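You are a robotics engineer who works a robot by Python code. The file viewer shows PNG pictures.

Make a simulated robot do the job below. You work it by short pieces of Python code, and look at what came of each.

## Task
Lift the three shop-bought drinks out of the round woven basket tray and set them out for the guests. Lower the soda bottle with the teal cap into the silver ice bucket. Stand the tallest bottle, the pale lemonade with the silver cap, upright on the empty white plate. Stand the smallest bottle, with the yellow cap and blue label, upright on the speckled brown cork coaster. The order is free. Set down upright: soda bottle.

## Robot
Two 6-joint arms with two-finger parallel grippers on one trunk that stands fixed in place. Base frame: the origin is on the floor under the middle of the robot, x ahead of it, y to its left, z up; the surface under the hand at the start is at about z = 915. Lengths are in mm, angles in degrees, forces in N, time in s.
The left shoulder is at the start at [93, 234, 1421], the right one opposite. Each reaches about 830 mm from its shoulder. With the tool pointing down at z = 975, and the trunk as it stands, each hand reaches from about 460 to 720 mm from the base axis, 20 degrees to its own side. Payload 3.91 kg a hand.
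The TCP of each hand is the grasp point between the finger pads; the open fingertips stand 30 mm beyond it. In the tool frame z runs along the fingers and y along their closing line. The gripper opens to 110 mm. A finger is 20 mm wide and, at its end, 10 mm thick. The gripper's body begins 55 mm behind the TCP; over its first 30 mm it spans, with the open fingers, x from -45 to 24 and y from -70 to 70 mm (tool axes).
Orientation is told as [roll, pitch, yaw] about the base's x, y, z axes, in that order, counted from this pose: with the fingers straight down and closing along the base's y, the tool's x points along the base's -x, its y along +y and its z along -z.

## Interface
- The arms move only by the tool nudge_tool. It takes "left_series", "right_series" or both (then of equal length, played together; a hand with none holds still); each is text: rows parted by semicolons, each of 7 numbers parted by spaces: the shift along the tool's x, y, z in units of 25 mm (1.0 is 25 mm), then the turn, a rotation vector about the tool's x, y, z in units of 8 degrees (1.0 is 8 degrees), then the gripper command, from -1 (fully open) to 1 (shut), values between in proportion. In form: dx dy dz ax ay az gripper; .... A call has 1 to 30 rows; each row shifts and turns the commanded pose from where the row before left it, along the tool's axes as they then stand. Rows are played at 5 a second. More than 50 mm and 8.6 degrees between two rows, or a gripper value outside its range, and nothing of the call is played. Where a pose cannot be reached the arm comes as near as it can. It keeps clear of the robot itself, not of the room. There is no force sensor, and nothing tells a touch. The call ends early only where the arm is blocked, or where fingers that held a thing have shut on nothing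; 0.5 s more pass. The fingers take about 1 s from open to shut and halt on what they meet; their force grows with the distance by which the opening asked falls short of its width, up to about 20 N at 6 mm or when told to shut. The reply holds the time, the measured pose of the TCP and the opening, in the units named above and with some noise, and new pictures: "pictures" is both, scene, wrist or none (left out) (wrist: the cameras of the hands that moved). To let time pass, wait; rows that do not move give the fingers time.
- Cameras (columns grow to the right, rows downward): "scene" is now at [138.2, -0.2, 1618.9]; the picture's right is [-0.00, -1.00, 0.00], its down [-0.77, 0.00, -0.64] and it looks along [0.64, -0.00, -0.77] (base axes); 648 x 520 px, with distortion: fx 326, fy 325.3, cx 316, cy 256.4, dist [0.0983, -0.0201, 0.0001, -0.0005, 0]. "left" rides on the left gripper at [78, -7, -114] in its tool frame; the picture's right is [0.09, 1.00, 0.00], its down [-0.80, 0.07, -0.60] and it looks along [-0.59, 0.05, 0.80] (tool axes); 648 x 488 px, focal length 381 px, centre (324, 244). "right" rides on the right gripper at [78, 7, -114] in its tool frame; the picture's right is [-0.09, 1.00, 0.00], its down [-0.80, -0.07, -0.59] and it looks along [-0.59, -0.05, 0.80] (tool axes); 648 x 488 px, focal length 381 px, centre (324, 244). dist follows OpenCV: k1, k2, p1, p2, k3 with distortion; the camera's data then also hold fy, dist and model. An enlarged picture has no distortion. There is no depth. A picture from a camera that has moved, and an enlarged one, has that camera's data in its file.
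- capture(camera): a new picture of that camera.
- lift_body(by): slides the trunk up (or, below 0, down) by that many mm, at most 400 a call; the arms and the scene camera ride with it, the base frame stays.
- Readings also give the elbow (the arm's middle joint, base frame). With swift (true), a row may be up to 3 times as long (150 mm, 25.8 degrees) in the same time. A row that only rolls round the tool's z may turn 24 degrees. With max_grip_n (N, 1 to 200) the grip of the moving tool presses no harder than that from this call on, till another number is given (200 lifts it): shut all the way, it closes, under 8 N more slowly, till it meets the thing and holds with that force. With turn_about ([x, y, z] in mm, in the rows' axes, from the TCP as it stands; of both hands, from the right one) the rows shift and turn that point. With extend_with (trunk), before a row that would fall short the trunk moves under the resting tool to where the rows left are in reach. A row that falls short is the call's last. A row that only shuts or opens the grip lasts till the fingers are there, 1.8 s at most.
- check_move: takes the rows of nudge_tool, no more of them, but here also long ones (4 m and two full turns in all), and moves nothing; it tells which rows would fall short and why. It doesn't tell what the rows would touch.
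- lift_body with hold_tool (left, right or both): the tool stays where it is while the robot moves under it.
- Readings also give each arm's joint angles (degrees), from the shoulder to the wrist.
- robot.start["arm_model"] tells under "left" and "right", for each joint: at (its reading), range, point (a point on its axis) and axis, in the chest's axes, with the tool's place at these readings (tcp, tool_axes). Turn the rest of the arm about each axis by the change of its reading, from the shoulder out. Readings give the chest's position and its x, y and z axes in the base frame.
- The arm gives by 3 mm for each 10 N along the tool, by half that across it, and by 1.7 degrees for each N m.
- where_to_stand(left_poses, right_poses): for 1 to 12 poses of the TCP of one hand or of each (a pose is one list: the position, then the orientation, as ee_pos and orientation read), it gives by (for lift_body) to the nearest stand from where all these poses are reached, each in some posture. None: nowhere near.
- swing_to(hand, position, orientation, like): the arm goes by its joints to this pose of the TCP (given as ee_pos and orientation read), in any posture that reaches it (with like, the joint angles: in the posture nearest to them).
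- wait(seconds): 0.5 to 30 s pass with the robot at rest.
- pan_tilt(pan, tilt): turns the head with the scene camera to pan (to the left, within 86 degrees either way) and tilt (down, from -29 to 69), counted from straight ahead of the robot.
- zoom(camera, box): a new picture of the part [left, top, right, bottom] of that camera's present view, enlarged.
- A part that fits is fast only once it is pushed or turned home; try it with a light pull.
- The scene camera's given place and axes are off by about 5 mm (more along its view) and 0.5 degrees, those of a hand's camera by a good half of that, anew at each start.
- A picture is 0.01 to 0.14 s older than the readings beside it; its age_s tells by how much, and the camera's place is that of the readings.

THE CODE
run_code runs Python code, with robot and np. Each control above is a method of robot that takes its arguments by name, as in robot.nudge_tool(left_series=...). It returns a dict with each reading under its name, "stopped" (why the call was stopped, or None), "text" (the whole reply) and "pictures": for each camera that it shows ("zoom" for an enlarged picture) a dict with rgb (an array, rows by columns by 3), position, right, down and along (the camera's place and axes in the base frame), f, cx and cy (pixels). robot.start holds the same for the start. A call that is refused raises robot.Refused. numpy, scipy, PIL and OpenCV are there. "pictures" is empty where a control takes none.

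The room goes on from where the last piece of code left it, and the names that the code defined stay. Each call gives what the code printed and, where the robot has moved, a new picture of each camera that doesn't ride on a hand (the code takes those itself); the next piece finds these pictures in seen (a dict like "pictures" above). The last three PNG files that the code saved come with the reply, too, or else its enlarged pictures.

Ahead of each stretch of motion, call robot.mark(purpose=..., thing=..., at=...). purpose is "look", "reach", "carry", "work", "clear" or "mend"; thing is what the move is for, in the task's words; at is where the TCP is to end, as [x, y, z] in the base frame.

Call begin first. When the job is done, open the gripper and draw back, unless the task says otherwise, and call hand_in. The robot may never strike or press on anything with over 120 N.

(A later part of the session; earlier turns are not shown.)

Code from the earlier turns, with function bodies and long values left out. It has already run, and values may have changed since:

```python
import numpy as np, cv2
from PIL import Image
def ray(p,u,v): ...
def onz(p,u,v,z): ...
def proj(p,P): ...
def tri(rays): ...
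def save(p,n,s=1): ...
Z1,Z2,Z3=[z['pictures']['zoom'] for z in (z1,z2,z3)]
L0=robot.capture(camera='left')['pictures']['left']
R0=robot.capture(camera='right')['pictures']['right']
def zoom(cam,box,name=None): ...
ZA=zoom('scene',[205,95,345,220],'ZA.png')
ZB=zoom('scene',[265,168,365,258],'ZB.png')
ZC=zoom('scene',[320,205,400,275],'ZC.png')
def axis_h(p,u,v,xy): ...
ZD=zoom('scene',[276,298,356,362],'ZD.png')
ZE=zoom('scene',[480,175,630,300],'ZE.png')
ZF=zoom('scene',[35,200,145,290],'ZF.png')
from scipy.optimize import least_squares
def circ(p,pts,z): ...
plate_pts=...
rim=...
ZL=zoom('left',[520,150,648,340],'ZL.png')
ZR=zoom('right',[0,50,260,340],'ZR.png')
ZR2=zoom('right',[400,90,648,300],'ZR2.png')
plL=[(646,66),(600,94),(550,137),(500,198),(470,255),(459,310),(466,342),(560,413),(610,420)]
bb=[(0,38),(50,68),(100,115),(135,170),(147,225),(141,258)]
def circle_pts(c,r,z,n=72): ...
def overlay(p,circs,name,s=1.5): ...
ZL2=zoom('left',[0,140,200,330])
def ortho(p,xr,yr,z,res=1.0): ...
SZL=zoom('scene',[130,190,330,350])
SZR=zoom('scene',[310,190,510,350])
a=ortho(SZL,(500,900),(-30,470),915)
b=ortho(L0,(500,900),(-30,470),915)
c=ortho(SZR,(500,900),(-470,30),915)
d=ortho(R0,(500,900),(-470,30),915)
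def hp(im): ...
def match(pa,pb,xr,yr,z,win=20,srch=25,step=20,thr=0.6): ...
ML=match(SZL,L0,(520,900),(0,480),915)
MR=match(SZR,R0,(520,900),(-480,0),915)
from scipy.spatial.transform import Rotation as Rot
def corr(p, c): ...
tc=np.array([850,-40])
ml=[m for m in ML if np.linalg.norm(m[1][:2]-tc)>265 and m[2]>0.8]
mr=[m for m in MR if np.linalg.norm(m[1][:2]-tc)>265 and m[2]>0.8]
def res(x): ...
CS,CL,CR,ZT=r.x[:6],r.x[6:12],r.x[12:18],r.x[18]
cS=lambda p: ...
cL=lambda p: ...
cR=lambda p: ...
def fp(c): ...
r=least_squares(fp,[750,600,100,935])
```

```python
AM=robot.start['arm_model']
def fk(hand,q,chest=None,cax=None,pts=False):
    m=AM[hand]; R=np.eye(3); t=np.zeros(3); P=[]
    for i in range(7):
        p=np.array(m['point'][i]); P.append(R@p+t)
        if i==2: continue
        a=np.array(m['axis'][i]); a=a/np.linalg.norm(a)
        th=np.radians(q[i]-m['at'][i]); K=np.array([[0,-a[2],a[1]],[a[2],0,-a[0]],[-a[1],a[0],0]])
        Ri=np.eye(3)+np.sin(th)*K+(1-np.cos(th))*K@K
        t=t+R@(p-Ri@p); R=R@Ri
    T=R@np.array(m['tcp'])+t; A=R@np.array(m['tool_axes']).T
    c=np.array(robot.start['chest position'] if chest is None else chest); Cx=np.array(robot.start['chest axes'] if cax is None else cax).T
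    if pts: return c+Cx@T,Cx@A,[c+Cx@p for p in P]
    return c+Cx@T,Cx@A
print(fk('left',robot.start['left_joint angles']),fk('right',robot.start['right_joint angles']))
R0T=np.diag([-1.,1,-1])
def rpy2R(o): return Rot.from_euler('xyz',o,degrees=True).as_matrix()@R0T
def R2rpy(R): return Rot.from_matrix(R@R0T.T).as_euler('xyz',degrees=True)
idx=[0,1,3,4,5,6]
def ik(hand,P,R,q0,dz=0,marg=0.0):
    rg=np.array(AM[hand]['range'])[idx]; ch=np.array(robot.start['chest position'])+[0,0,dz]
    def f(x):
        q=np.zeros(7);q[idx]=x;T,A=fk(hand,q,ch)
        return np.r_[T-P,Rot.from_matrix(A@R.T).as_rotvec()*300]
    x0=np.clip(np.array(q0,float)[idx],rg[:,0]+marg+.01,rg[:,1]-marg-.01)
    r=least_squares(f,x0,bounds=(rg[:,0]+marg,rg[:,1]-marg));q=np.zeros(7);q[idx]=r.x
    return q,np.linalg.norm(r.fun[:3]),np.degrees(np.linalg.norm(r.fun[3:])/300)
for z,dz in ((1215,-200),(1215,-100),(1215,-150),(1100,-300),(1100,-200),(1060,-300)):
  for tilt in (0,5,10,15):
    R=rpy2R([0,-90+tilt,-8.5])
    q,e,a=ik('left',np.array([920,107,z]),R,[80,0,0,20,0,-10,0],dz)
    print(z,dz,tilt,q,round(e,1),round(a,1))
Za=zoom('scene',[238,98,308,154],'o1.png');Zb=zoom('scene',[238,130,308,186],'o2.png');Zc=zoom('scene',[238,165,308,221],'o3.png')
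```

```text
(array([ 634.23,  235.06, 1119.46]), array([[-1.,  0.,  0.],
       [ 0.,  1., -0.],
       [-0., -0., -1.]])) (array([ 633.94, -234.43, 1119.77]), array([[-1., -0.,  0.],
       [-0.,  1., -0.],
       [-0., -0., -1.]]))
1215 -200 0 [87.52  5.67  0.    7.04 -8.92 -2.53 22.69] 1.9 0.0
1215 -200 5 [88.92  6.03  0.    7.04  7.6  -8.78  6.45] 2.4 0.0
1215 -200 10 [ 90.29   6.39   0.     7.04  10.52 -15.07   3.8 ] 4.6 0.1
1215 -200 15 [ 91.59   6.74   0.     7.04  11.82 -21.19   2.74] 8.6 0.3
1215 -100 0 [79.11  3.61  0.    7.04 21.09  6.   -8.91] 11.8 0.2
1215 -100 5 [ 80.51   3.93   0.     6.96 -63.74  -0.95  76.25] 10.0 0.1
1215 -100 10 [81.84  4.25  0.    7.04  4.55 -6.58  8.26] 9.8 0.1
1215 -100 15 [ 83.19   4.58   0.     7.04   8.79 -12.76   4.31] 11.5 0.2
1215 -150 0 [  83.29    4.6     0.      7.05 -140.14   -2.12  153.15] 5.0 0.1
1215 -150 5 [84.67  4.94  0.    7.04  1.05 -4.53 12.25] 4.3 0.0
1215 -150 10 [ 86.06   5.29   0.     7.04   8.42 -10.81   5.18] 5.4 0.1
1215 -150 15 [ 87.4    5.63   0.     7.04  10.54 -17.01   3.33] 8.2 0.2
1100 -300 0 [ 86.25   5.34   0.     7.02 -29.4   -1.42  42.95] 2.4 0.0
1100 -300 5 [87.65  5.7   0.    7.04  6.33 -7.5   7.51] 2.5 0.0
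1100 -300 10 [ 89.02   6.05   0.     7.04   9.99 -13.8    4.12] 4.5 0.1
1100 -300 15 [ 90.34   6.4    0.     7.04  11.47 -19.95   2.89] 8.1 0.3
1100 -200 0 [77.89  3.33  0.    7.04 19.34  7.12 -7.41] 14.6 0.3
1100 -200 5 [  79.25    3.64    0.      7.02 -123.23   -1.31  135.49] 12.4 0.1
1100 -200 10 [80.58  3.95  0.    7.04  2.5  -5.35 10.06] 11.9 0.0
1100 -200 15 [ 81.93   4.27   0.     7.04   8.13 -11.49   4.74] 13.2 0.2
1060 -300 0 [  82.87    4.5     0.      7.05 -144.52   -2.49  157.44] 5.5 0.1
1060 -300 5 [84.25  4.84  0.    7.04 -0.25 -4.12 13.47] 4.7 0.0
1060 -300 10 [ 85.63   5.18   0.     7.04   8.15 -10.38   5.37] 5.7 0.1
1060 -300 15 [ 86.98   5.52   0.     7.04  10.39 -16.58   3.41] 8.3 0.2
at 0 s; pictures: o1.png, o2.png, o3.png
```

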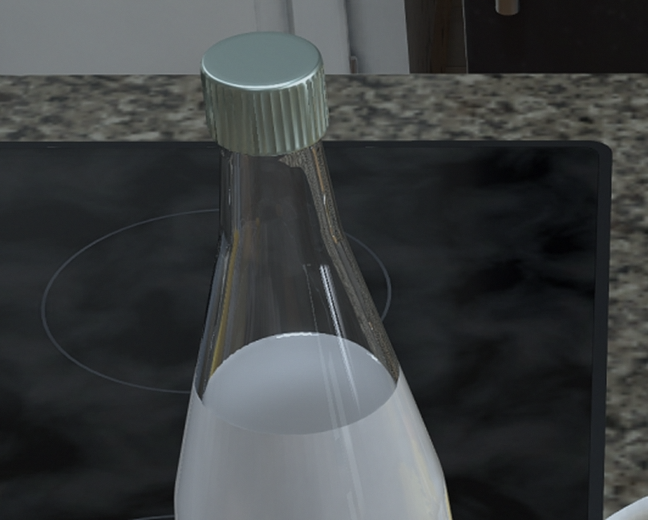

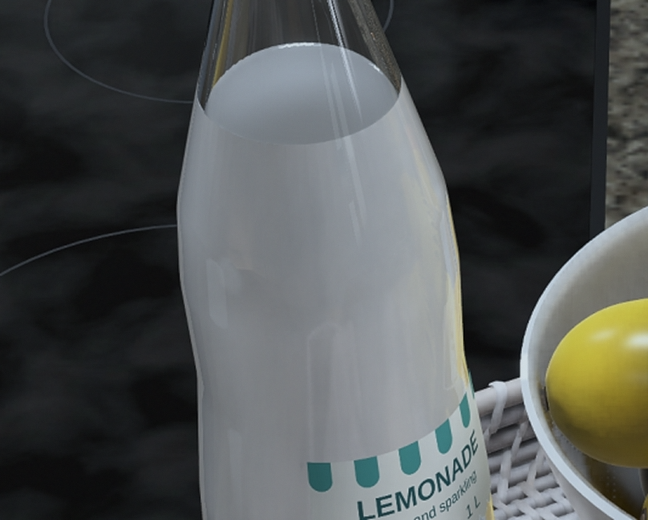

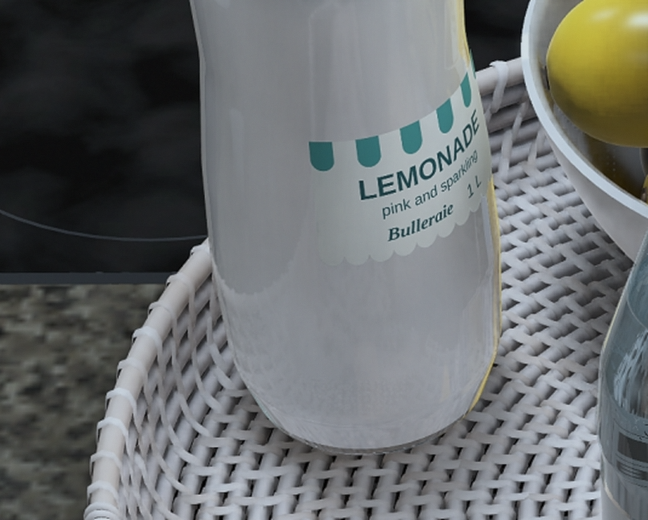

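```python
def elev(p,c,zr,w=60,s=4):
    d=np.array(c)-p['position'][:2];d/=np.linalg.norm(d);n=np.array([d[1],-d[0]])
    zs=np.arange(zr[1],zr[0],-1/s);us=np.arange(-w,w,1/s)
    Z,U=np.meshgrid(zs,us,indexing='ij')
    P=np.stack([c[0]+U*n[0],c[1]+U*n[1],Z],-1).reshape(-1,3)
    uv=proj(p,P).reshape(*Z.shape,2).astype(np.float32)
    im=cv2.remap(p['rgb'],uv[...,0],uv[...,1],cv2.INTER_CUBIC)
    im=np.clip(im.astype(float)*1.4,0,255).astype(np.uint8)
    ov=im.copy()
    for z in range(int(np.ceil(zr[0]/10)*10),int(zr[1]),10):
        y=int((zr[1]-z)*s);cv2.line(ov,(0,y),(ov.shape[1],y),(255,255,0),1)
    for u in range(-int(w//10)*10,w,10):
        x=int((u+w)*s);cv2.line(ov,(x,0),(x,ov.shape[0]),(255,0,0) if u==0 else (255,255,0),1)
    im=cv2.addWeighted(im,.7,ov,.3,0)
    for z in range(int(np.ceil(zr[0]/20)*20),int(zr[1]),20):
        cv2.putText(im,str(z),(0,int((zr[1]-z)*s)),0,.45,(255,60,60),1)
    return im
small=(701.5,-123.7);soda=(765.5,-8.7);lem=(918,107)
a=elev(cS(ZC),small,(890,1170),45,3);b=elev(cS(ZB),soda,(890,1170),45,3)
c=elev(cR(ZR2),small,(890,1170),45,3);d=elev(cR(ZR2),soda,(890,1170),45,3);e=elev(cL(ZL2),soda,(890,1170),45,3)
save(np.hstack([a,c,b,d,e]),'o1.png')
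save(elev(cS(ZA),lem,(880,1270),70,2.5),'o2.png')
# tray rim height
rimS=[(108,340),(130,405),(230,477),(330,490),(420,467),(490,415),(521,345)]
rimR=[(310,285),(325,225),(365,165),(430,115),(510,75),(600,56),(640,53)]
def ft(c):
    P=np.array([onz(cS(Z1),u,v,c[3])[:2] for u,v in [(113,340),(330,484),(420,462),(486,412),(517,345),(135,275)]]+[onz(cR(R0),u,v,c[3])[:2] for u,v in rimR])
    return np.linalg.norm(P-c[:2],axis=1)-c[2]
r=least_squares(ft,[850,-40,220,950]);print('tray',r.x,r.fun)
print('bowl rim',[circ(cS(Z1),[(232,205),(250,243),(330,264),(385,250),(407,212),(262,163)],z) for z in (1000,1010,1020)], onz(cS(Z1),320,290,925))
print('striped',circ(cS(Z1),[(399,310),(410,287),(445,276),(440,347),(470,346)],955))
```

```text
tray [854.51 -41.64 226.25 944.85] [-0.34  1.71 -1.36 -3.94  2.06  0.07 -1.03  0.45  2.39  0.2   0.56 -0.79
  0.02]
bowl rim [(array([997.15, -51.1 , 107.96]), np.float64(3.904928147161314)), (array([983.31, -50.34, 106.22]), np.float64(3.842136160158489)), (array([969.46, -49.58, 104.48]), np.float64(3.779344175892547))] [930.82 -52.21 925.  ]
striped (array([ 860.58, -197.47,   59.3 ]), np.float64(1.6306051947659412))
at 0 s; pictures: o1.png, o2.png
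```

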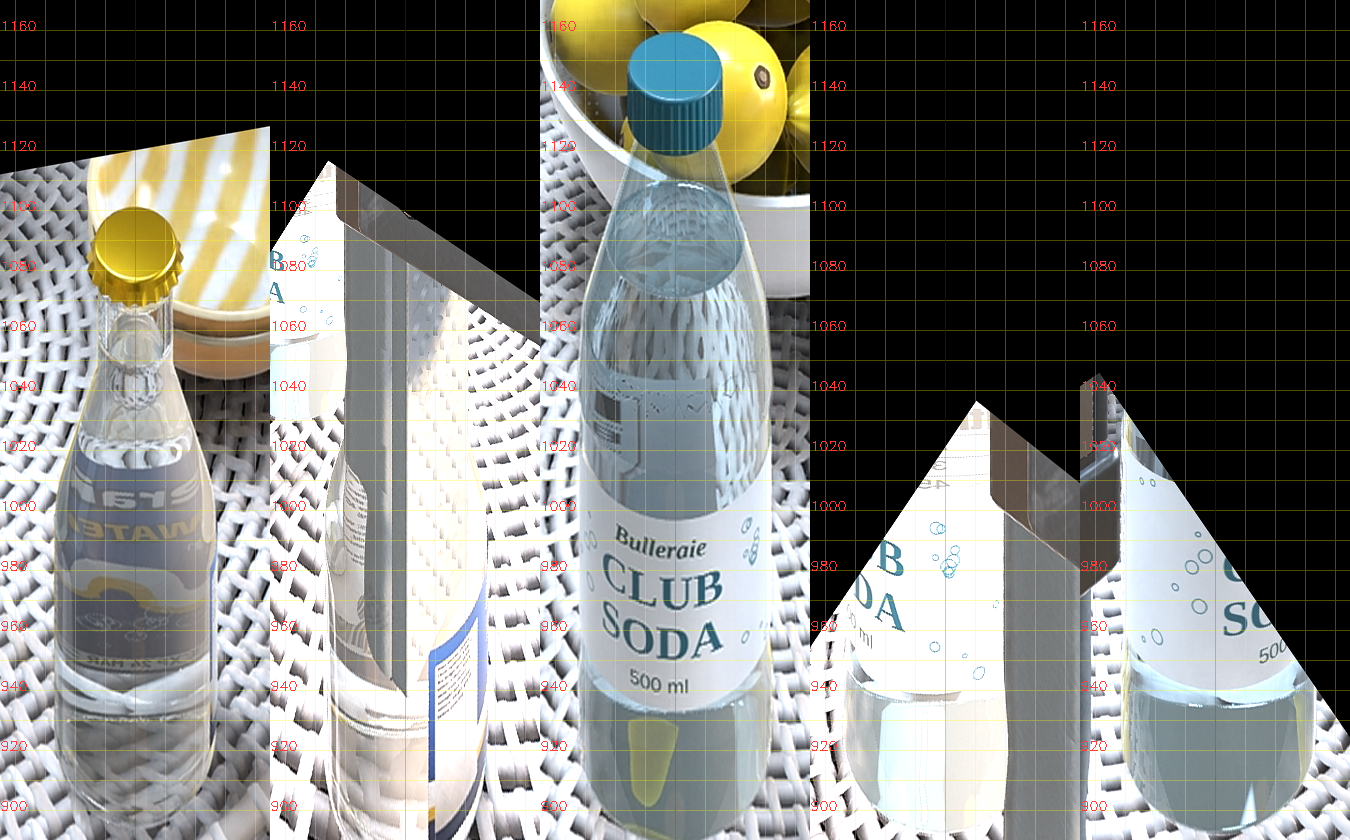

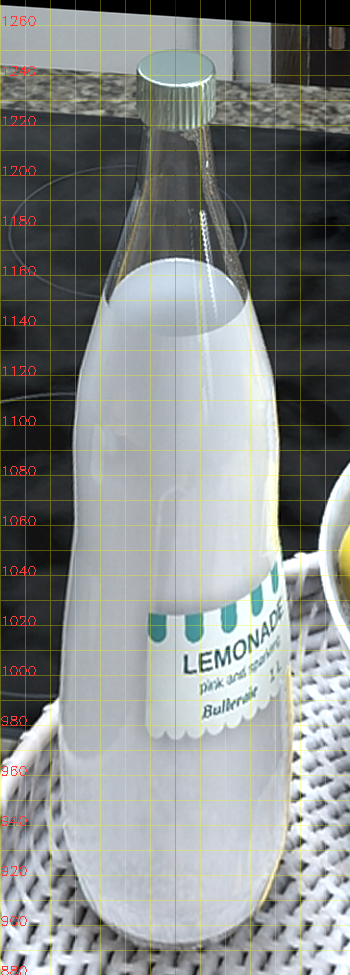

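```python
from scipy.interpolate import PchipInterpolator
def TR(tilt,yaw): return rpy2R([0,-90+tilt,yaw])
last=robot.start
cmd={h:(np.array(last[h+'_ee_pos']),rpy2R(last[h+'_orientation'])) for h in('left','right')}
grip={'left':110.,'right':110.}
def path(hand,wps,vmax=40,wmax=7.5,acc=12,blend=40,vend=3,start=None):
    # wps: list of (P,R,width[,vmax]); corners are rounded by `blend` mm
    P0,Ra=cmd[hand] if start is None else start
    K=[np.r_[P0,0,0,0,grip[hand],wps[0][3] if len(wps[0])>3 else vmax]]
    for w in wps: K.append(np.r_[w[0],np.degrees(Rot.from_matrix(w[1]@Ra.T).as_rotvec()),w[2],w[3] if len(w)>3 else vmax])
    K=np.array(K); pts=[K[0]]
    bl=blend if hasattr(blend,'__len__') else [blend]*len(K)
    def line(a,b): return [a+(b-a)*t for t in np.linspace(0,1,200)[1:]]
    for i in range(1,len(K)-1):
        l0=np.linalg.norm((K[i]-K[i-1])[:3]);l1=np.linalg.norm((K[i+1]-K[i])[:3]);b=bl[i-1]
        a=K[i]+(K[i-1]-K[i])*min(b/l0,.5 if i>1 else .9);c=K[i]+(K[i+1]-K[i])*min(b/l1,.5 if i<len(K)-2 else .9)
        pts+=line(pts[-1],a);pts+=[(1-t)**2*a+2*t*(1-t)*K[i]+t*t*c for t in np.linspace(0,1,100)[1:]]
    pts+=line(pts[-1],K[-1]);pts=np.array(pts);d=np.diff(pts,axis=0)
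    ds=np.maximum(np.linalg.norm(d[:,:3],axis=1),np.linalg.norm(d[:,3:6],axis=1)*vmax/wmax)+1e-9
    s=np.r_[0,np.cumsum(ds)]
    v=np.minimum(pts[:,7],np.minimum(np.sqrt(2*acc*s+1),np.sqrt(2*acc*.6*(s[-1]-s)+1)))
    t=np.r_[0,np.cumsum(ds/((v[1:]+v[:-1])/2))];n=int(np.ceil(t[-1]))
    out=[]
    for tt in np.linspace(0,t[-1],n+1)[1:]:
        k=np.array([np.interp(tt,t,pts[:,j]) for j in range(7)])
        out.append((k[:3],Rot.from_rotvec(np.radians(k[3:6])).as_matrix()@Ra,k[6]))
    return out
def rows(hand,poses):
    P,R=cmd[hand];o=[]
    for Pn,Rn,w in poses:
        d=R.T@(Pn-P)/25;a=np.degrees(Rot.from_matrix(R.T@Rn).as_rotvec())/8
        o.append(' '.join('%.4f'%x for x in [*d,*a,np.clip(1-2*w/110,-1,1)]));P,R=Pn,Rn
    return '; '.join(o)
def sim(hand,poses,dz=None,q=None,every=2):
    q=np.array(last[hand+'_joint angles']) if q is None else q
    if dz is None: dz=last['chest position'][2]-robot.start['chest position'][2]
    ch=np.array(robot.start['chest position'])+[0,0,dz]
    for i,(P,R,w) in enumerate(poses):
        q,e,a=ik(hand,P,R,q,dz);_,_,J=fk(hand,q,ch,pts=True)
        if i%every==0 or i==len(poses)-1 or e>1: print(i,P.round(),'q',q[idx].round(),'err',round(e,1),'cam',(P+R@[78,0,-114]).round(),'wr',J[5].round(),'el',J[3].round(),round(w))
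    return q
def report(hand):
    P,R=cmd[hand];Pm=np.array(last[hand+'_ee_pos']);Rm=rpy2R(last[hand+'_orientation'])
    print(hand,'t',last['t'],'stop',last['stopped'],'pos',Pm,'d',Pm-P,'drot',np.degrees(Rot.from_matrix(R.T@Rm).as_rotvec()),'w',last[hand+'_width'],'q',last[hand+'_joint angles'],'chest',last['chest position'])
def go(hand,poses,**kw):
    global last
    assert len(poses)<=30,len(poses)
    kw.setdefault('pictures','wrist')
    last=robot.nudge_tool(**{hand+'_series':rows(hand,poses)},**kw)
    cmd[hand]=(poses[-1][0].copy(),poses[-1][1].copy());grip[hand]=poses[-1][2]
    report(hand)
    if last['stopped']: print(last['text'])
    return last
Rs=TR(30,15);Gs=np.array([701.5,-123.7,990])-8*Rs[:,2]
pre=Gs-70*Rs[:,2]
pA=path('right',[(pre-30*Rs[:,2],Rs,92),(pre,Rs,90)],blend=25)
print(len(pA));q=sim('right',pA)
print(robot.check_move(right_series=rows('right',pA))['text'])
Rc=TR(30,28);Gc=np.array([492.3,-9,986])-8*Rc[:,2]
sim('right',[(Gs,Rs,0),(Gs+[0,0,60],Rs,0),(Gc+[0,0,60],Rc,0),(Gc,Rc,0),(Gc-70*Rc[:,2],Rc,0)],q=q,every=1);
```

```text
13
0 [ 640. -233. 1116.] q [  48.   11.   67.   13. -113.    8.] err 0.0 cam [ 560. -233. 1228.] wr [ 636. -233. 1305.] el [ 366. -267. 1204.] 110
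2 [ 636. -220. 1105.] q [  42.    9.   77.   12. -108.    7.] err 0.0 cam [ 539. -226. 1204.] wr [ 603. -225. 1292.] el [ 340. -263. 1174.] 107
4 [ 629. -199. 1088.] q [ 33.   5.  88.   8. -96.   3.] err 0.0 cam [ 512. -214. 1160.] wr [ 552. -213. 1261.] el [ 293. -251. 1134.] 103
6 [ 622. -179. 1070.] q [ 24.   1.  95.   6. -79.  -2.] err 0.0 cam [ 492. -202. 1111.] wr [ 506. -203. 1219.] el [ 241. -232. 1102.] 98
8 [ 616. -160. 1054.] q [ 16.  -3.  96.   7. -61.  -9.] err 0.0 cam [ 482. -191. 1064.] wr [ 472. -195. 1172.] el [ 196. -215. 1084.] 95
10 [ 624. -146. 1038.] q [ 14.  -4.  92.  10. -47. -15.] err 0.0 cam [ 490. -181. 1029.] wr [ 466. -188. 1135.] el [ 181. -206. 1080.] 91
12 [ 636. -141. 1029.] q [ 15.  -4.  87.  10. -43. -16.] err 0.0 cam [ 503. -177. 1018.] wr [ 477. -184. 1124.] el [ 190. -205. 1083.] 90
every row is in reach
0 [ 695. -125.  994.] q [ 26.  -3.  66.  11. -31. -15.] err 0.0 cam [ 562. -161.  983.] wr [ 536. -168. 1089.] el [ 248. -206. 1107.] 0
1 [ 695. -125. 1054.] q [ 26.  -3.  77.   8. -43. -11.] err 0.0 cam [ 562. -161. 1043.] wr [ 536. -168. 1149.] el [ 251. -205. 1108.] 0
2 [ 486.  -12. 1050.] q [ -4. -23. 107.  19. -57. -47.] err 34.0 cam [ 365.  -77. 1039.] wr [ 363. -130. 1134.] el [  77.  -99. 1092.] 0
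3 [486. -12. 990.] q [ -7. -23.  97.  23. -45. -54.] err 20.9 cam [365. -77. 979.] wr [ 354. -114. 1075.] el [  64.  -98. 1092.] 0
4 [ 433.  -41. 1025.] q [-16. -23. 113.  27. -55. -56.] err 28.2 cam [ 311. -105. 1014.] wr [ 302. -153. 1109.] el [  17.  -97. 1098.] 0
at 0 s; pictures: scene
```

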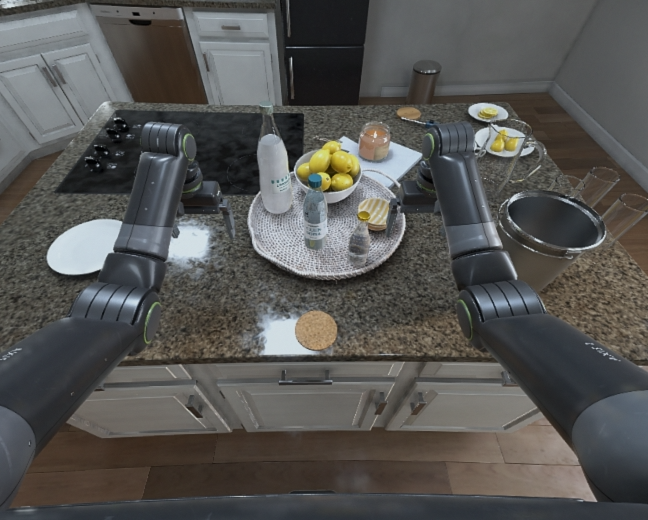

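```python
for ys,yc in ((35,60),(40,70),(45,80)):
    Rs=TR(30,ys);Gs=np.array([701.5,-123.7,990])-8*Rs[:,2]
    Rc=TR(30,yc);Gc=np.array([492.3,-9,986])-8*Rc[:,2]
    ps=[(Gs-70*Rs[:,2],Rs,90),(Gs,Rs,90),(Gs+[0,0,50],Rs,90),(Gc+[0,0,40],Rc,90),(Gc,Rc,90),(Gc-70*Rc[:,2],Rc,90)]
    q=sim('right',ps,every=1)
    print(robot.check_move(right_series=rows('right',ps))['text'])
for tilt in (35,45):
    Ro=TR(tilt,30);Go=np.array([764.5,-8.7,1141])-10*Ro[:,2]
    Rb=TR(tilt,-25);Gb=np.array([672,-531,1140])-10*Rb[:,2]
    ps=[(Go-70*Ro[:,2],Ro,90),(Go,Ro,90),(Go+[0,0,80],Ro,90),(Gb+[0,0,215],Rb,90),(Gb,Rb,90),(Gb-70*Rb[:,2],Rb,90)]
    sim('right',ps,every=1)
    print(robot.check_move(right_series=rows('right',ps))['text'])
```

```text
0 [ 646. -162. 1029.] q [ 20.   7.  80.  44. -50. -42.] err 0.0 cam [ 533. -241. 1018.] wr [ 511. -257. 1124.] el [ 223. -273. 1096.] 90
1 [ 696. -128.  994.] q [ 29.   4.  59.  48. -40. -51.] err 0.0 cam [ 583. -207.  983.] wr [ 561. -222. 1089.] el [ 273. -245. 1120.] 90
2 [ 696. -128. 1044.] q [ 29.   4.  70.  41. -47. -42.] err 0.0 cam [ 583. -207. 1033.] wr [ 561. -222. 1139.] el [ 272. -248. 1119.] 90
3 [ 489.  -15. 1030.] q [  4. -13. 100.  39. -73. -63.] err 0.0 cam [ 420. -134. 1019.] wr [ 407. -157. 1125.] el [ 120. -155. 1076.] 90
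4 [489. -15. 990.] q [  3. -12.  93.  42. -68. -68.] err 0.0 cam [ 420. -134.  979.] wr [ 407. -157. 1085.] el [ 116. -162. 1074.] 90
5 [ 459.  -68. 1025.] q [ -1.  -5. 106.  47. -74. -62.] err 0.0 cam [ 390. -187. 1014.] wr [ 376. -210. 1120.] el [  91. -203. 1066.] 90
right hand would fall short: row 4 (row 4: the arm would meet the robot's body; short by 10.0 mm and 1.0 degrees; another posture of the arm reaches the last pose; with extend_with the robot looks for a place from which the rows are in reach)
0 [ 650. -167. 1029.] q [ 22.  10.  77.  51. -52. -49.] err 0.0 cam [ 544. -256. 1018.] wr [ 524. -273. 1124.] el [ 234. -286. 1103.] 90
1 [ 696. -128.  994.] q [ 31.   5.  56.  55. -43. -59.] err 0.0 cam [ 591. -217.  983.] wr [ 570. -234. 1089.] el [ 283. -253. 1126.] 90
2 [ 696. -128. 1044.] q [ 31.   6.  67.  48. -50. -48.] err 0.0 cam [ 591. -217. 1033.] wr [ 570. -234. 1139.] el [ 281. -257. 1125.] 90
3 [ 490.  -16. 1030.] q [  8.  -9.  96.  46. -79. -67.] err 0.0 cam [ 443. -145. 1019.] wr [ 434. -170. 1125.] el [ 147. -179. 1075.] 90
4 [490. -16. 990.] q [  8.  -8.  89.  48. -74. -73.] err 0.0 cam [ 443. -145.  979.] wr [ 434. -170. 1085.] el [ 144. -183. 1074.] 90
5 [ 469.  -72. 1025.] q [  5.  -0. 100.  55. -80. -67.] err 0.0 cam [ 422. -202. 1014.] wr [ 413. -227. 1120.] el [ 127. -233. 1067.] 90
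every row is in reach
0 [ 654. -171. 1029.] q [ 24.  12.  73.  58. -55. -55.] err 0.0 cam [ 556. -269. 1018.] wr [ 537. -288. 1124.] el [ 247. -296. 1111.] 90
1 [ 697. -129.  994.] q [ 33.   7.  53.  61. -46. -66.] err 0.0 cam [ 599. -226.  983.] wr [ 580. -245. 1089.] el [ 294. -259. 1134.] 90
2 [ 697. -129. 1044.] q [ 32.   8.  64.  54. -52. -55.] err 0.0 cam [ 599. -226. 1033.] wr [ 580. -245. 1139.] el [ 290. -264. 1133.] 90
3 [ 491.  -16. 1030.] q [ 13.  -6.  90.  52. -85. -72.] err 0.0 cam [ 467. -151. 1019.] wr [ 463. -178. 1125.] el [ 176. -196. 1080.] 90
4 [491. -16. 990.] q [ 12.  -6.  83.  53. -81. -78.] err 0.0 cam [ 467. -151.  979.] wr [ 463. -178. 1085.] el [ 173. -199. 1078.] 90
5 [ 481.  -76. 1025.] q [ 11.   3.  93.  61. -86. -72.] err 0.0 cam [ 457. -211. 1014.] wr [ 452. -237. 1120.] el [ 165. -251. 1075.] 90
every row is in reach
0 [ 708.  -41. 1187.] q [ 41.  -6.  82.  14. -68. -16.] err 0.0 cam [ 588. -111. 1188.] wr [ 573. -119. 1296.] el [ 321. -175. 1162.] 90
1 [ 757.  -13. 1147.] q [ 48.  -6.  60.  15. -53. -18.] err 0.0 cam [ 638.  -82. 1148.] wr [ 623.  -91. 1256.] el [ 349. -165. 1192.] 90
2 [ 757.  -13. 1227.] q [ 53.  -5.  67.  15. -64. -13.] err 0.0 cam [ 638.  -82. 1228.] wr [ 623.  -91. 1336.] el [ 369. -166. 1216.] 90
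3 [ 665. -528. 1361.] q [ 43.  52.  88.  26. -82.  27.] err 0.0 cam [ 539. -469. 1362.] wr [ 524. -462. 1470.] el [ 296. -487. 1290.] 90
4 [ 665. -528. 1146.] q [ 26.  40.  80.  14. -57.  29.] err 0.0 cam [ 539. -469. 1147.] wr [ 524. -462. 1255.] el [ 242. -448. 1185.] 90
5 [ 613. -503. 1186.] q [ 19.  45.  98.  16. -68.  35.] err 0.0 cam [ 487. -445. 1187.] wr [ 472. -438. 1295.] el [ 203. -475. 1189.] 90
every row is in reach
0 [ 716.  -37. 1198.] q [ 48.  -5.  76.  12. -78. -13.] err 0.0 cam [ 598. -105. 1223.] wr [ 599. -104. 1332.] el [ 352. -171. 1194.] 90
1 [ 758.  -12. 1148.] q [ 54.  -6.  55.  13. -63. -14.] err 0.0 cam [ 641.  -80. 1174.] wr [ 642.  -79. 1282.] el [ 370. -161. 1220.] 90
2 [ 758.  -12. 1228.] q [ 59.  -4.  61.  13. -73. -11.] err 0.0 cam [ 641.  -80. 1254.] wr [ 642.  -79. 1362.] el [ 388. -162. 1247.] 90
3 [ 666. -528. 1362.] q [ 50.  51.  80.  29. -91.  22.] err 0.0 cam [ 543. -471. 1388.] wr [ 544. -471. 1496.] el [ 320. -477. 1311.] 90
4 [ 666. -528. 1147.] q [ 31.  41.  76.  21. -67.  24.] err 0.0 cam [ 543. -471. 1173.] wr [ 544. -471. 1281.] el [ 265. -449. 1204.] 90
5 [ 621. -507. 1197.] q [ 26.  46.  93.  25. -78.  31.] err 0.0 cam [ 498. -450. 1222.] wr [ 499. -450. 1331.] el [ 235. -477. 1212.] 90
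every row is in reach
at 0 s; pictures: scene
```

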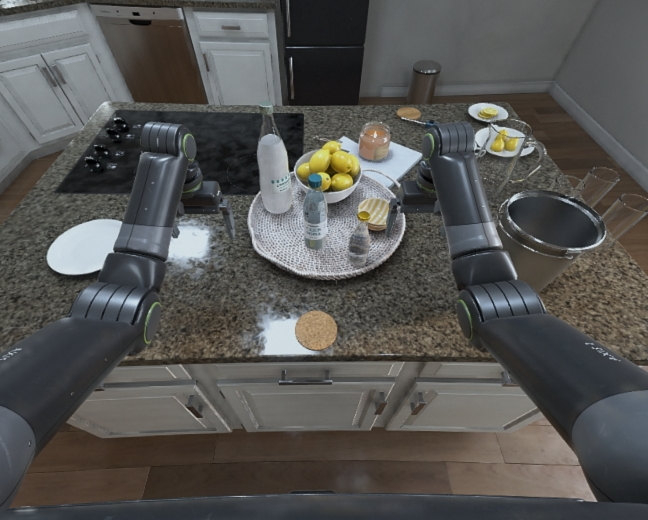

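```python
Rs=TR(30,40);Gs=np.array([701.5,-123.7,991])-8*Rs[:,2]
pre=Gs-70*Rs[:,2]
pA=path('right',[(pre-30*Rs[:,2],Rs,92),(pre,Rs,90)],blend=25)
print(len(pA));q=sim('right',pA,every=3)
chk=robot.check_move(right_series=rows('right',pA))['text'];print(chk)
assert 'every row' in chk
robot.mark(purpose='reach',thing='smallest bottle with the yellow cap',at=[float(x) for x in Gs])
go('right',pA)
R1=last['pictures']['right']
C=[(small,26.7,935),(small,26.7,1000),(small,14,1089),(soda,32,935),(soda,32,1040)]
overlay(cR(R1),C,'o1.png')
zoom('scene',[300,190,480,330],'o2.png');
```

```text
14
0 [ 640. -233. 1116.] q [  48.   11.   67.   13. -113.    7.] err 0.0 cam [ 560. -235. 1228.] wr [ 637. -234. 1306.] el [ 366. -268. 1205.] 110
3 [ 638. -221. 1099.] q [  40.   11.   79.   17. -103.    1.] err 0.0 cam [ 536. -245. 1189.] wr [ 592. -242. 1282.] el [ 328. -277. 1165.] 105
6 [ 634. -206. 1076.] q [ 29.  11.  88.  26. -83. -12.] err 0.0 cam [ 518. -260. 1126.] wr [ 542. -260. 1232.] el [ 273. -290. 1125.] 100
9 [ 633. -189. 1053.] q [ 21.  12.  86.  41. -63. -32.] err 0.0 cam [ 520. -269. 1062.] wr [ 513. -279. 1170.] el [ 231. -298. 1103.] 94
12 [ 647. -170. 1032.] q [ 21.  10.  78.  51. -53. -48.] err 0.0 cam [ 541. -258. 1022.] wr [ 521. -275. 1127.] el [ 231. -288. 1102.] 90
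13 [ 650. -167. 1030.] q [ 22.  10.  77.  51. -52. -49.] err 0.0 cam [ 544. -256. 1019.] wr [ 524. -273. 1125.] el [ 234. -286. 1103.] 90
every row is in reach
right t 3.8 stop None pos [ 649.5 -168.5 1030.6] d [-0.25 -1.38  0.6 ] drot [ 0.11  0.1  -0.05] w 90.1 q [20.8, 9.8, 0.0, 79.1, 50.7, -52.6, -48.0] chest [6.8, -1.1, 1415.0]
at 4 s; pictures: scene, o1.png, o2.png
```

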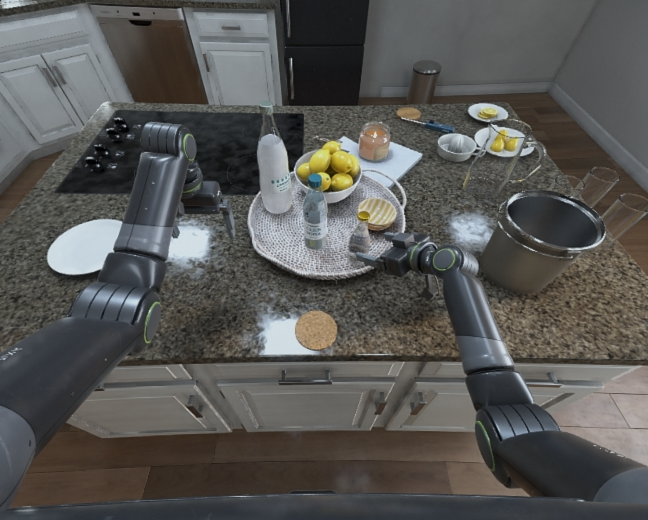

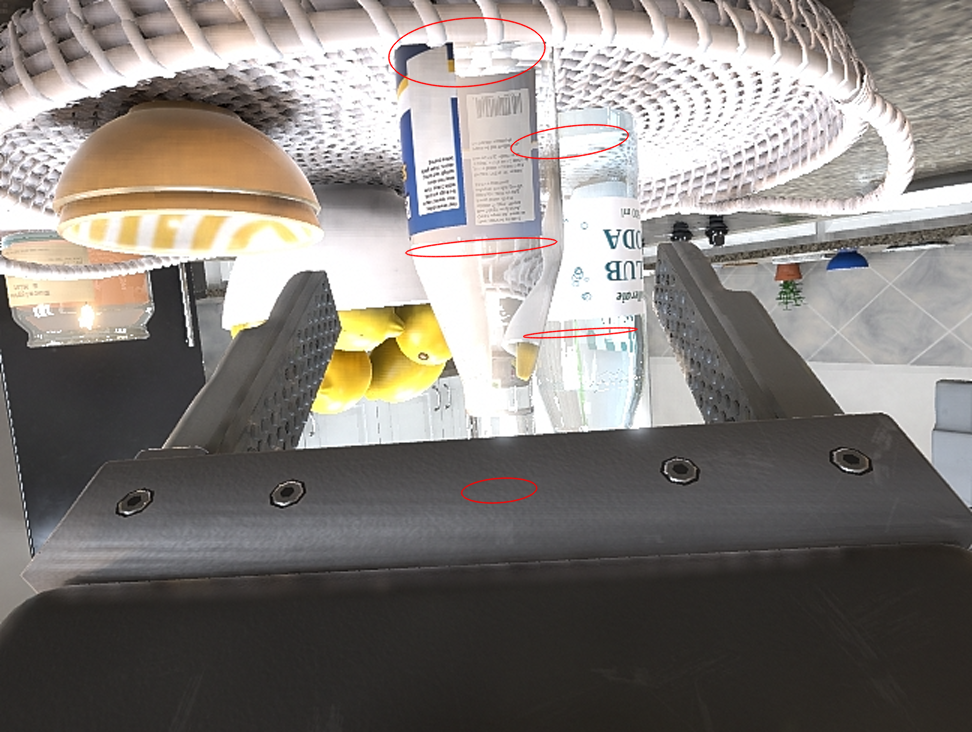

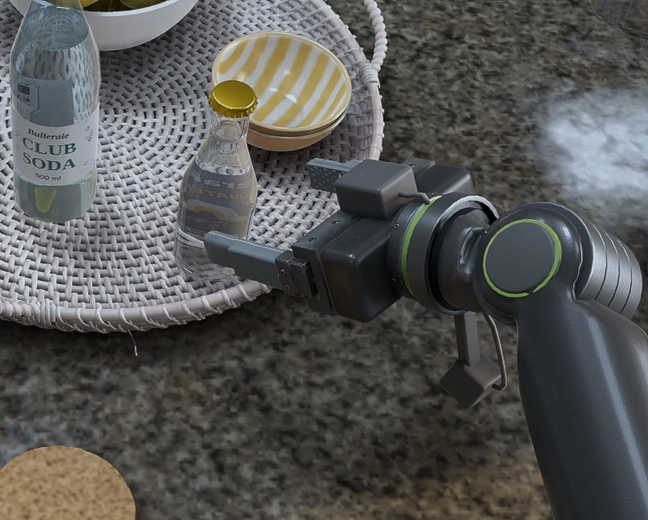

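```python
def toolpts(hand,rd=None):
    rd=last if rd is None else rd
    P=np.array(rd[hand+'_ee_pos']);R=rpy2R(rd[hand+'_orientation']);w=rd[hand+'_width']/2
    return np.array([P+R@[x,y,z] for y in(-w,w) for x in(-10,10) for z in (30,0)])
def marks(p,Ps,name,s=1.5,circs=()):
    im=overlay(p,circs,None,s)
    for uv in (proj(p,Ps)+.5)*s-.5: cv2.drawMarker(im,tuple(int(round(x)) for x in uv),(0,255,0),cv2.MARKER_CROSS,10,1)
    if name: Image.fromarray(im).save(name)
    return im
R1z=zoom('right',[180,100,480,326])
marks(cR(R1z),toolpts('right'),'o1.png',circs=C)
S1z=zoom('scene',[335,205,425,277])
marks(cS(S1z),toolpts('right'),'o2.png',circs=C)
S1b=zoom('scene',[465,175,625,303])
bucket=(672,-531)
overlay(cS(S1b),[(bucket,79,915),(bucket,96,1101)],'o3.png');
```

```text
at 4 s; pictures: o1.png, o2.png, o3.png
```

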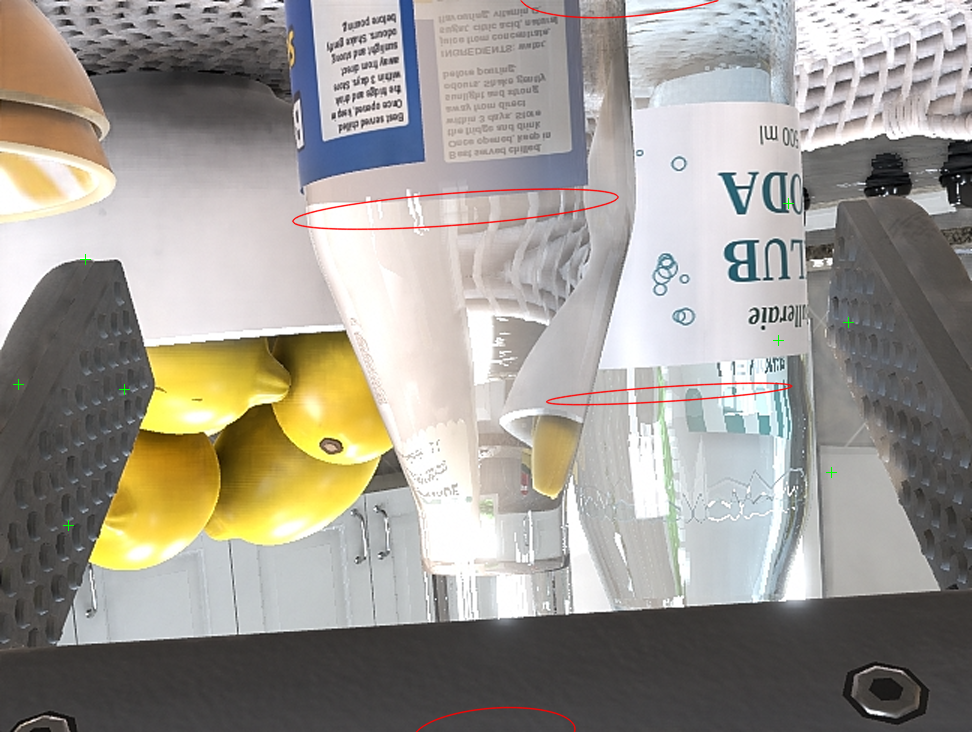

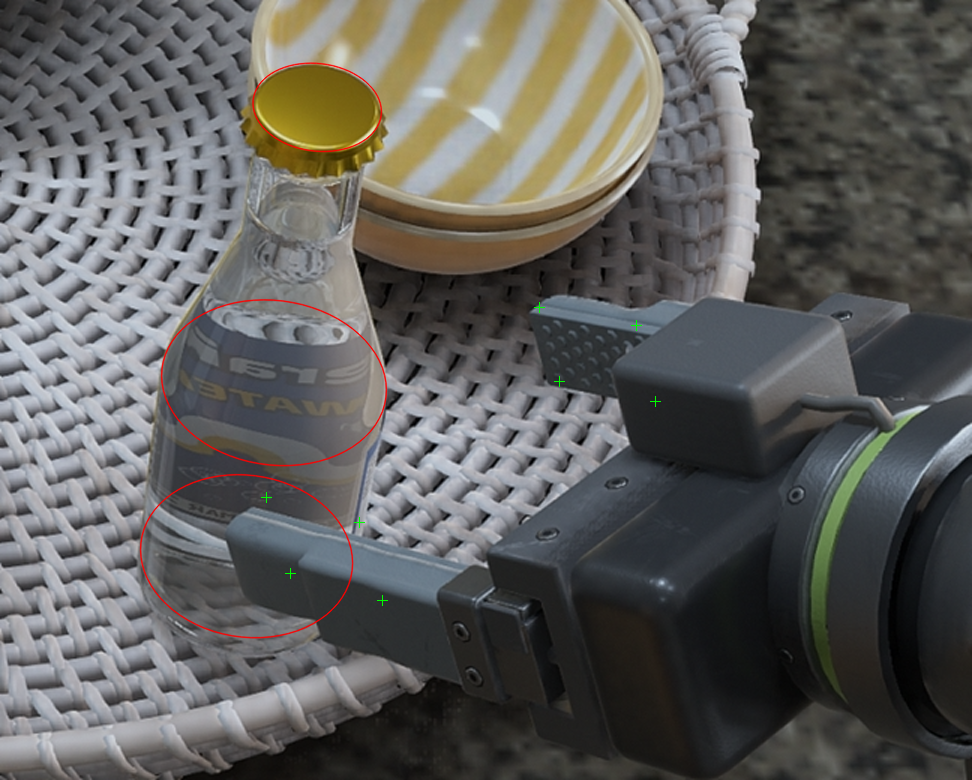

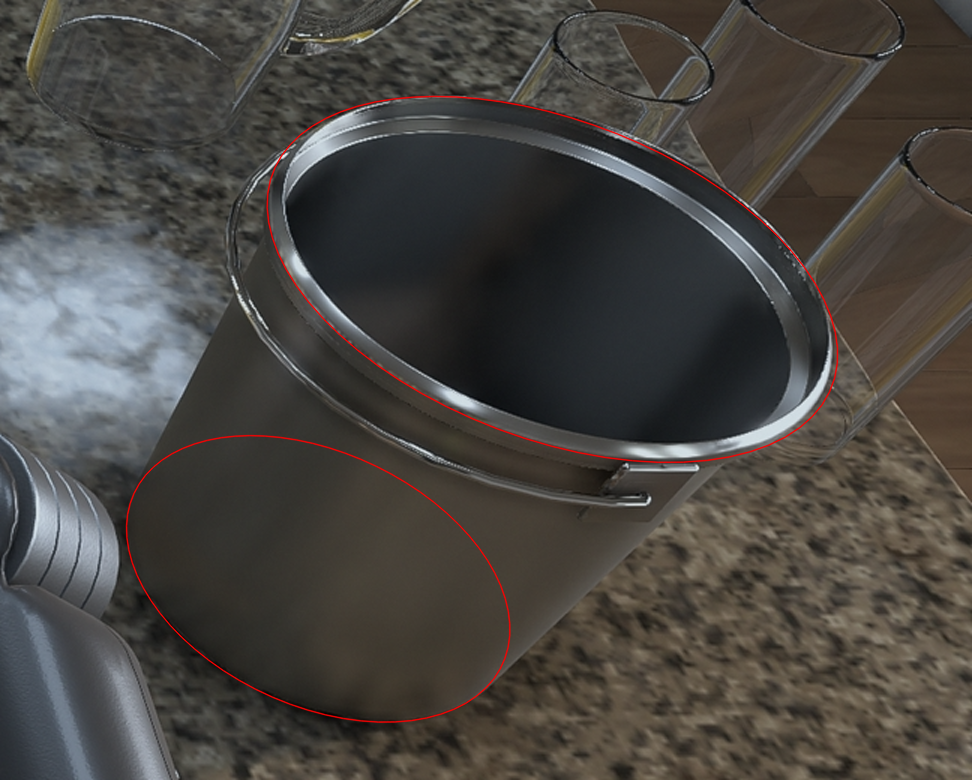

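```python
rd1=last
def tp(rd,hand,x,sg,ex,z=30):
    return np.array(rd[hand+'_ee_pos'])+rpy2R(rd[hand+'_orientation'])@[x,sg*(rd[hand+'_width']/2+ex),z]
u15=lambda u,v:((u+.5)/1.5-.5,(v+.5)/1.5-.5)
FO=[('R',R1z,rd1,'right',10,-1,u15(120,261)),('R',R1z,rd1,'right',-10,-1,u15(154,385)),('R',R1z,rd1,'right',10,1,u15(839,203)),('R',R1z,rd1,'right',-10,1,u15(826,322)),
('R',R0,robot.start,'right',10,-1,(192,181)),('R',R0,robot.start,'right',-10,-1,(205,219)),('R',R0,robot.start,'right',10,1,(465,160)),('R',R0,robot.start,'right',-10,1,(459,200)),
('L',L0,robot.start,'left',10,-1,(191,157)),('L',L0,robot.start,'left',-10,-1,(196,198)),('L',L0,robot.start,'left',10,1,(467,180)),('L',L0,robot.start,'left',-10,1,(452,218)),
('S',S1z,rd1,'right',-10,-1,u15(531,312)),('S',S1z,rd1,'right',10,-1,u15(548,382)),('S',S1z,rd1,'right',-10,1,u15(250,507))]
SO=[('R',R1z,0,26.7,u15(300,190)),('R',R1z,0,26.7,u15(634,180)),('R',R1,0,26.7,u15(395,60)),('R',R1,0,26.7,u15(554,60)),('R',R1z,1,32,u15(797,110)),('R',R1z,1,32,u15(809,355)),
('S',ZC,0,26.7,(233,375)),('S',ZC,0,26.7,(384,375)),('S',ZB,1,32,(257,350)),('S',ZB,1,32,(392,350)),('R',ZR2,0,26.7,(165,232)),('R',ZR2,0,26.7,(345,165))]
def side(p,uv,c,r):
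    o,d=ray(p,*uv);n=np.array([-d[1],d[0]])/np.linalg.norm(d[:2]);return abs((c-o[:2])@n)-r
def res(x,show=False):
    cs,cl,cr,z=x[:6],x[6:12],x[12:18],x[18];cc={'S':cs,'L':cl,'R':cr};B=[x[19:21],x[21:23]]
    r=[]
    a,b=corr(SZL,cs),corr(L0,cl)
    for m in ml[::4]: r+=list((onz(a,*m[3],z)-onz(b,*m[4],z))[:2]/0.5)
    a,b=corr(SZR,cs),corr(R0,cr)
    for m in mr[::4]: r+=list((onz(a,*m[3],z)-onz(b,*m[4],z))[:2]/0.5)
    if show: print('plane',np.std(r)*.5)
    for k,p,rd,h,fx,sg,uv in FO:
        q=corr(p,cc[k]);X=tp(rd,h,fx*.95,sg,x[23],x[24]);e=(proj(q,X)-uv)*((X-q['position'])@q['along'])/q['f']
        r+=list(e/(1.0 if k=='S' else .7))
        if show: print(k,e)
    for k,p,i,rr,uv in SO:
        e=side(corr(p,cc[k]),uv,B[i],rr);r.append(e/.8)
        if show: print('side',k,i,round(e,2))
    r+=list(cs/np.array([4,4,6,.4,.4,.4]))+list(cl/np.array([2.5,2.5,3,.25,.25,.25]))+list(cr/np.array([2.5,2.5,3,.25,.25,.25]))+[(z-915)/3,x[23],(x[24]-30)/1.]
    return np.array(r)
r=least_squares(res,np.r_[CS,CL,CR,ZT,small,soda,0,30]);print(r.x);res(r.x,True);xBA=r.x
```

```text
[   5.6    -1.45   -3.1    -0.34    0.45    0.28   -3.64    2.31    1.05
   -0.02   -0.08    0.07   -2.72    0.7    -2.22    0.07    0.16    0.18
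  916.17  699.57 -127.1   760.22  -12.36    1.55   29.95]
plane 0.15534649207922407
R [-2.1  -0.17]
R [-2.02 -0.4 ]
R [-1.76 -0.42]
R [-1.72  1.01]
R [2.11 0.32]
R [1.81 0.26]
R [ 1.75 -0.27]
R [ 1.86 -0.05]
L [0.19 0.45]
L [0.3  0.51]
L [-0.9  -0.15]
L [-0.02 -0.07]
S [-0.24 -0.44]
S [ 0.24 -0.34]
S [-0.48  0.22]
side R 0 -0.1
side R 0 0.64
side R 0 -0.78
side R 0 0.93
side R 1 -0.05
side R 1 0.09
side S 0 0.47
side S 0 0.08
side S 1 -0.33
side S 1 -0.31
side R 0 1.74
side R 0 -0.99
at 4 s; pictures: none, as the robot has not moved
```

```python
CS,CL,CR,ZT=xBA[:6],xBA[6:12],xBA[12:18],xBA[18]
small=xBA[19:21];soda=xBA[21:23]
co=circ(cS(ZD),[(151,262),(323,106),(495,262),(323,418),(200,152),(446,153)],ZT+5)[0];print('coaster',co)
print('small top',axis_h(cS(ZC),353,74,small)[0],'soda top',axis_h(cS(ZB),324,55,soda)[0])
Gs=np.array([*small,991])-8*Rs[:,2]
p=path('right',[(Gs,Rs,90)],vmax=25)
go('right',p+[(Gs,Rs,0)])
R2=last['pictures']['right'];rd2=last
save(R2,'o1.png')
S2=zoom('scene',[300,190,440,302],'o2.png')
```

```text
coaster [493.45 -11.8   49.63]
small top [ 699.78 -126.12 1091.81] soda top [ 760.22  -12.03 1153.4 ]
right t 6.6 stop None pos [ 692.8 -132.3  997.6] d [-1.46 -0.75  2.6 ] drot [-0.07 -0.   -0.1 ] w 53.5 q [28.9, 5.7, 0.0, 60.7, 53.3, -44.4, -57.0] chest [7.3, -0.9, 1415.0]
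at 7 s; pictures: scene, o1.png, o2.png
```

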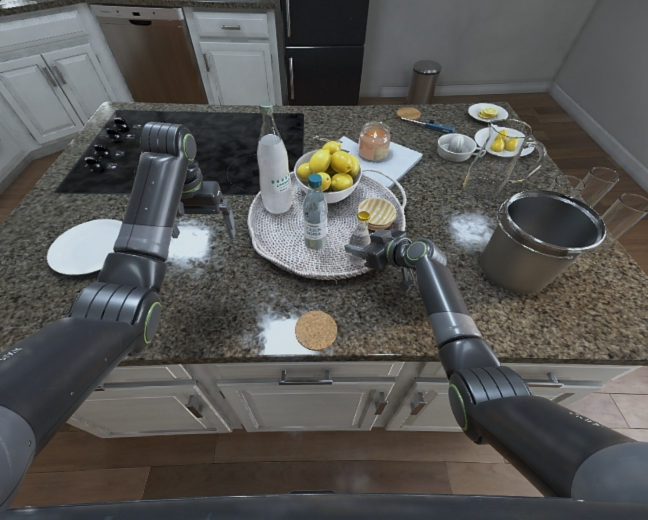

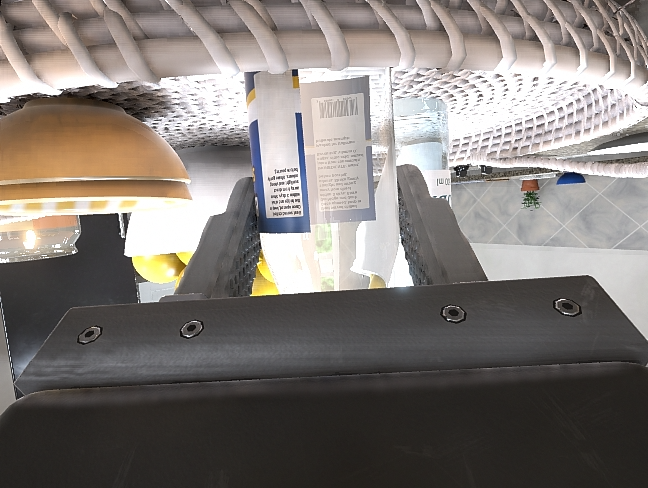

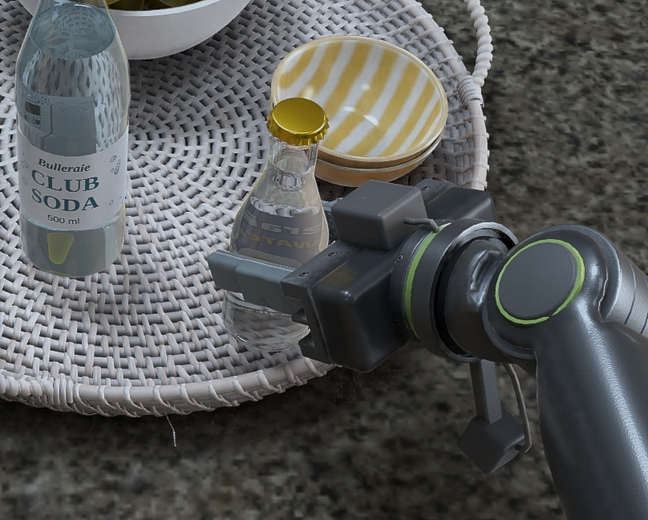

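```python
Rc=TR(30,75);Gc=np.array([493,-11.8,989.5])-9*Rc[:,2]
p=path('right',[(Gs+[0,0,62],Rs,0,25),(Gc+[0,0,58],Rc,0,35),(Gc,Rc,0,14)],blend=[28,45],acc=9)
print(len(p),Gc);chk=robot.check_move(right_series=rows('right',p))['text'];print(chk);assert 'every row' in chk
robot.mark(purpose='carry',thing='smallest bottle with the yellow cap',at=[float(x) for x in Gc])
go('right',p)
R3=last['pictures']['right'];rd3=last
save(R3,'o1.png')
S3=zoom('scene',[265,265,395,369]);overlay(cS(S3),[(co[:2],26.7,930),(co[:2],49.6,922),(co[:2],14,1088)],'o2.png');
```

```text
16 [490.98 -19.33 994.  ]
every row is in reach
right t 9.3 stop stopped in row 12 (right hand): the held thing left the tool; the commanded pose is now the measured one pos [ 506.6  -26.  1047.4] d [15.62 -6.67 53.4 ] drot [2.76 0.11 1.25] w 0.0 q [11.4, -5.9, 0.0, 96.3, 49.3, -81.7, -65.2] chest [5.7, 0.9, 1415.1]
t: 9.3
left_ee_pos: [640.0, 234.4, 1116.2]
left_orientation: [-0.1, 0.0, 0.0]
left_width: 109.8
left_joint angles: [48.1, 11.2, 0.0, 68.1, 13.5, -114.9, 8.2]
left_elbow: [364.1, 267.9, 1207.3]
right_ee_pos: [506.6, -26.0, 1047.4]
right_orientation: [-0.6, -59.9, 72.5]
right_width: 0.0
right_joint angles: [11.4, -5.9, 0.0, 96.3, 49.3, -81.7, -65.2]
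right_elbow: [169.5, -197.8, 1076.6]
right joints allow a turn about the tool's z of: [230.0, -100.0]
trunk travel left (down, up): [-910.0, 30.0]
chest position: [5.7, 0.9, 1415.1]
chest axes: [[1.0, 0.0, -0.0039], [0.0, 1.0, -0.0007], [0.0039, 0.0007, 1.0]]
head pan, tilt: [-0.2, 49.9]
stopped in row 12 (right hand): the held thing left the tool; the commanded pose is now the measured one
at 9 s; pictures: scene, o1.png, o2.png
```

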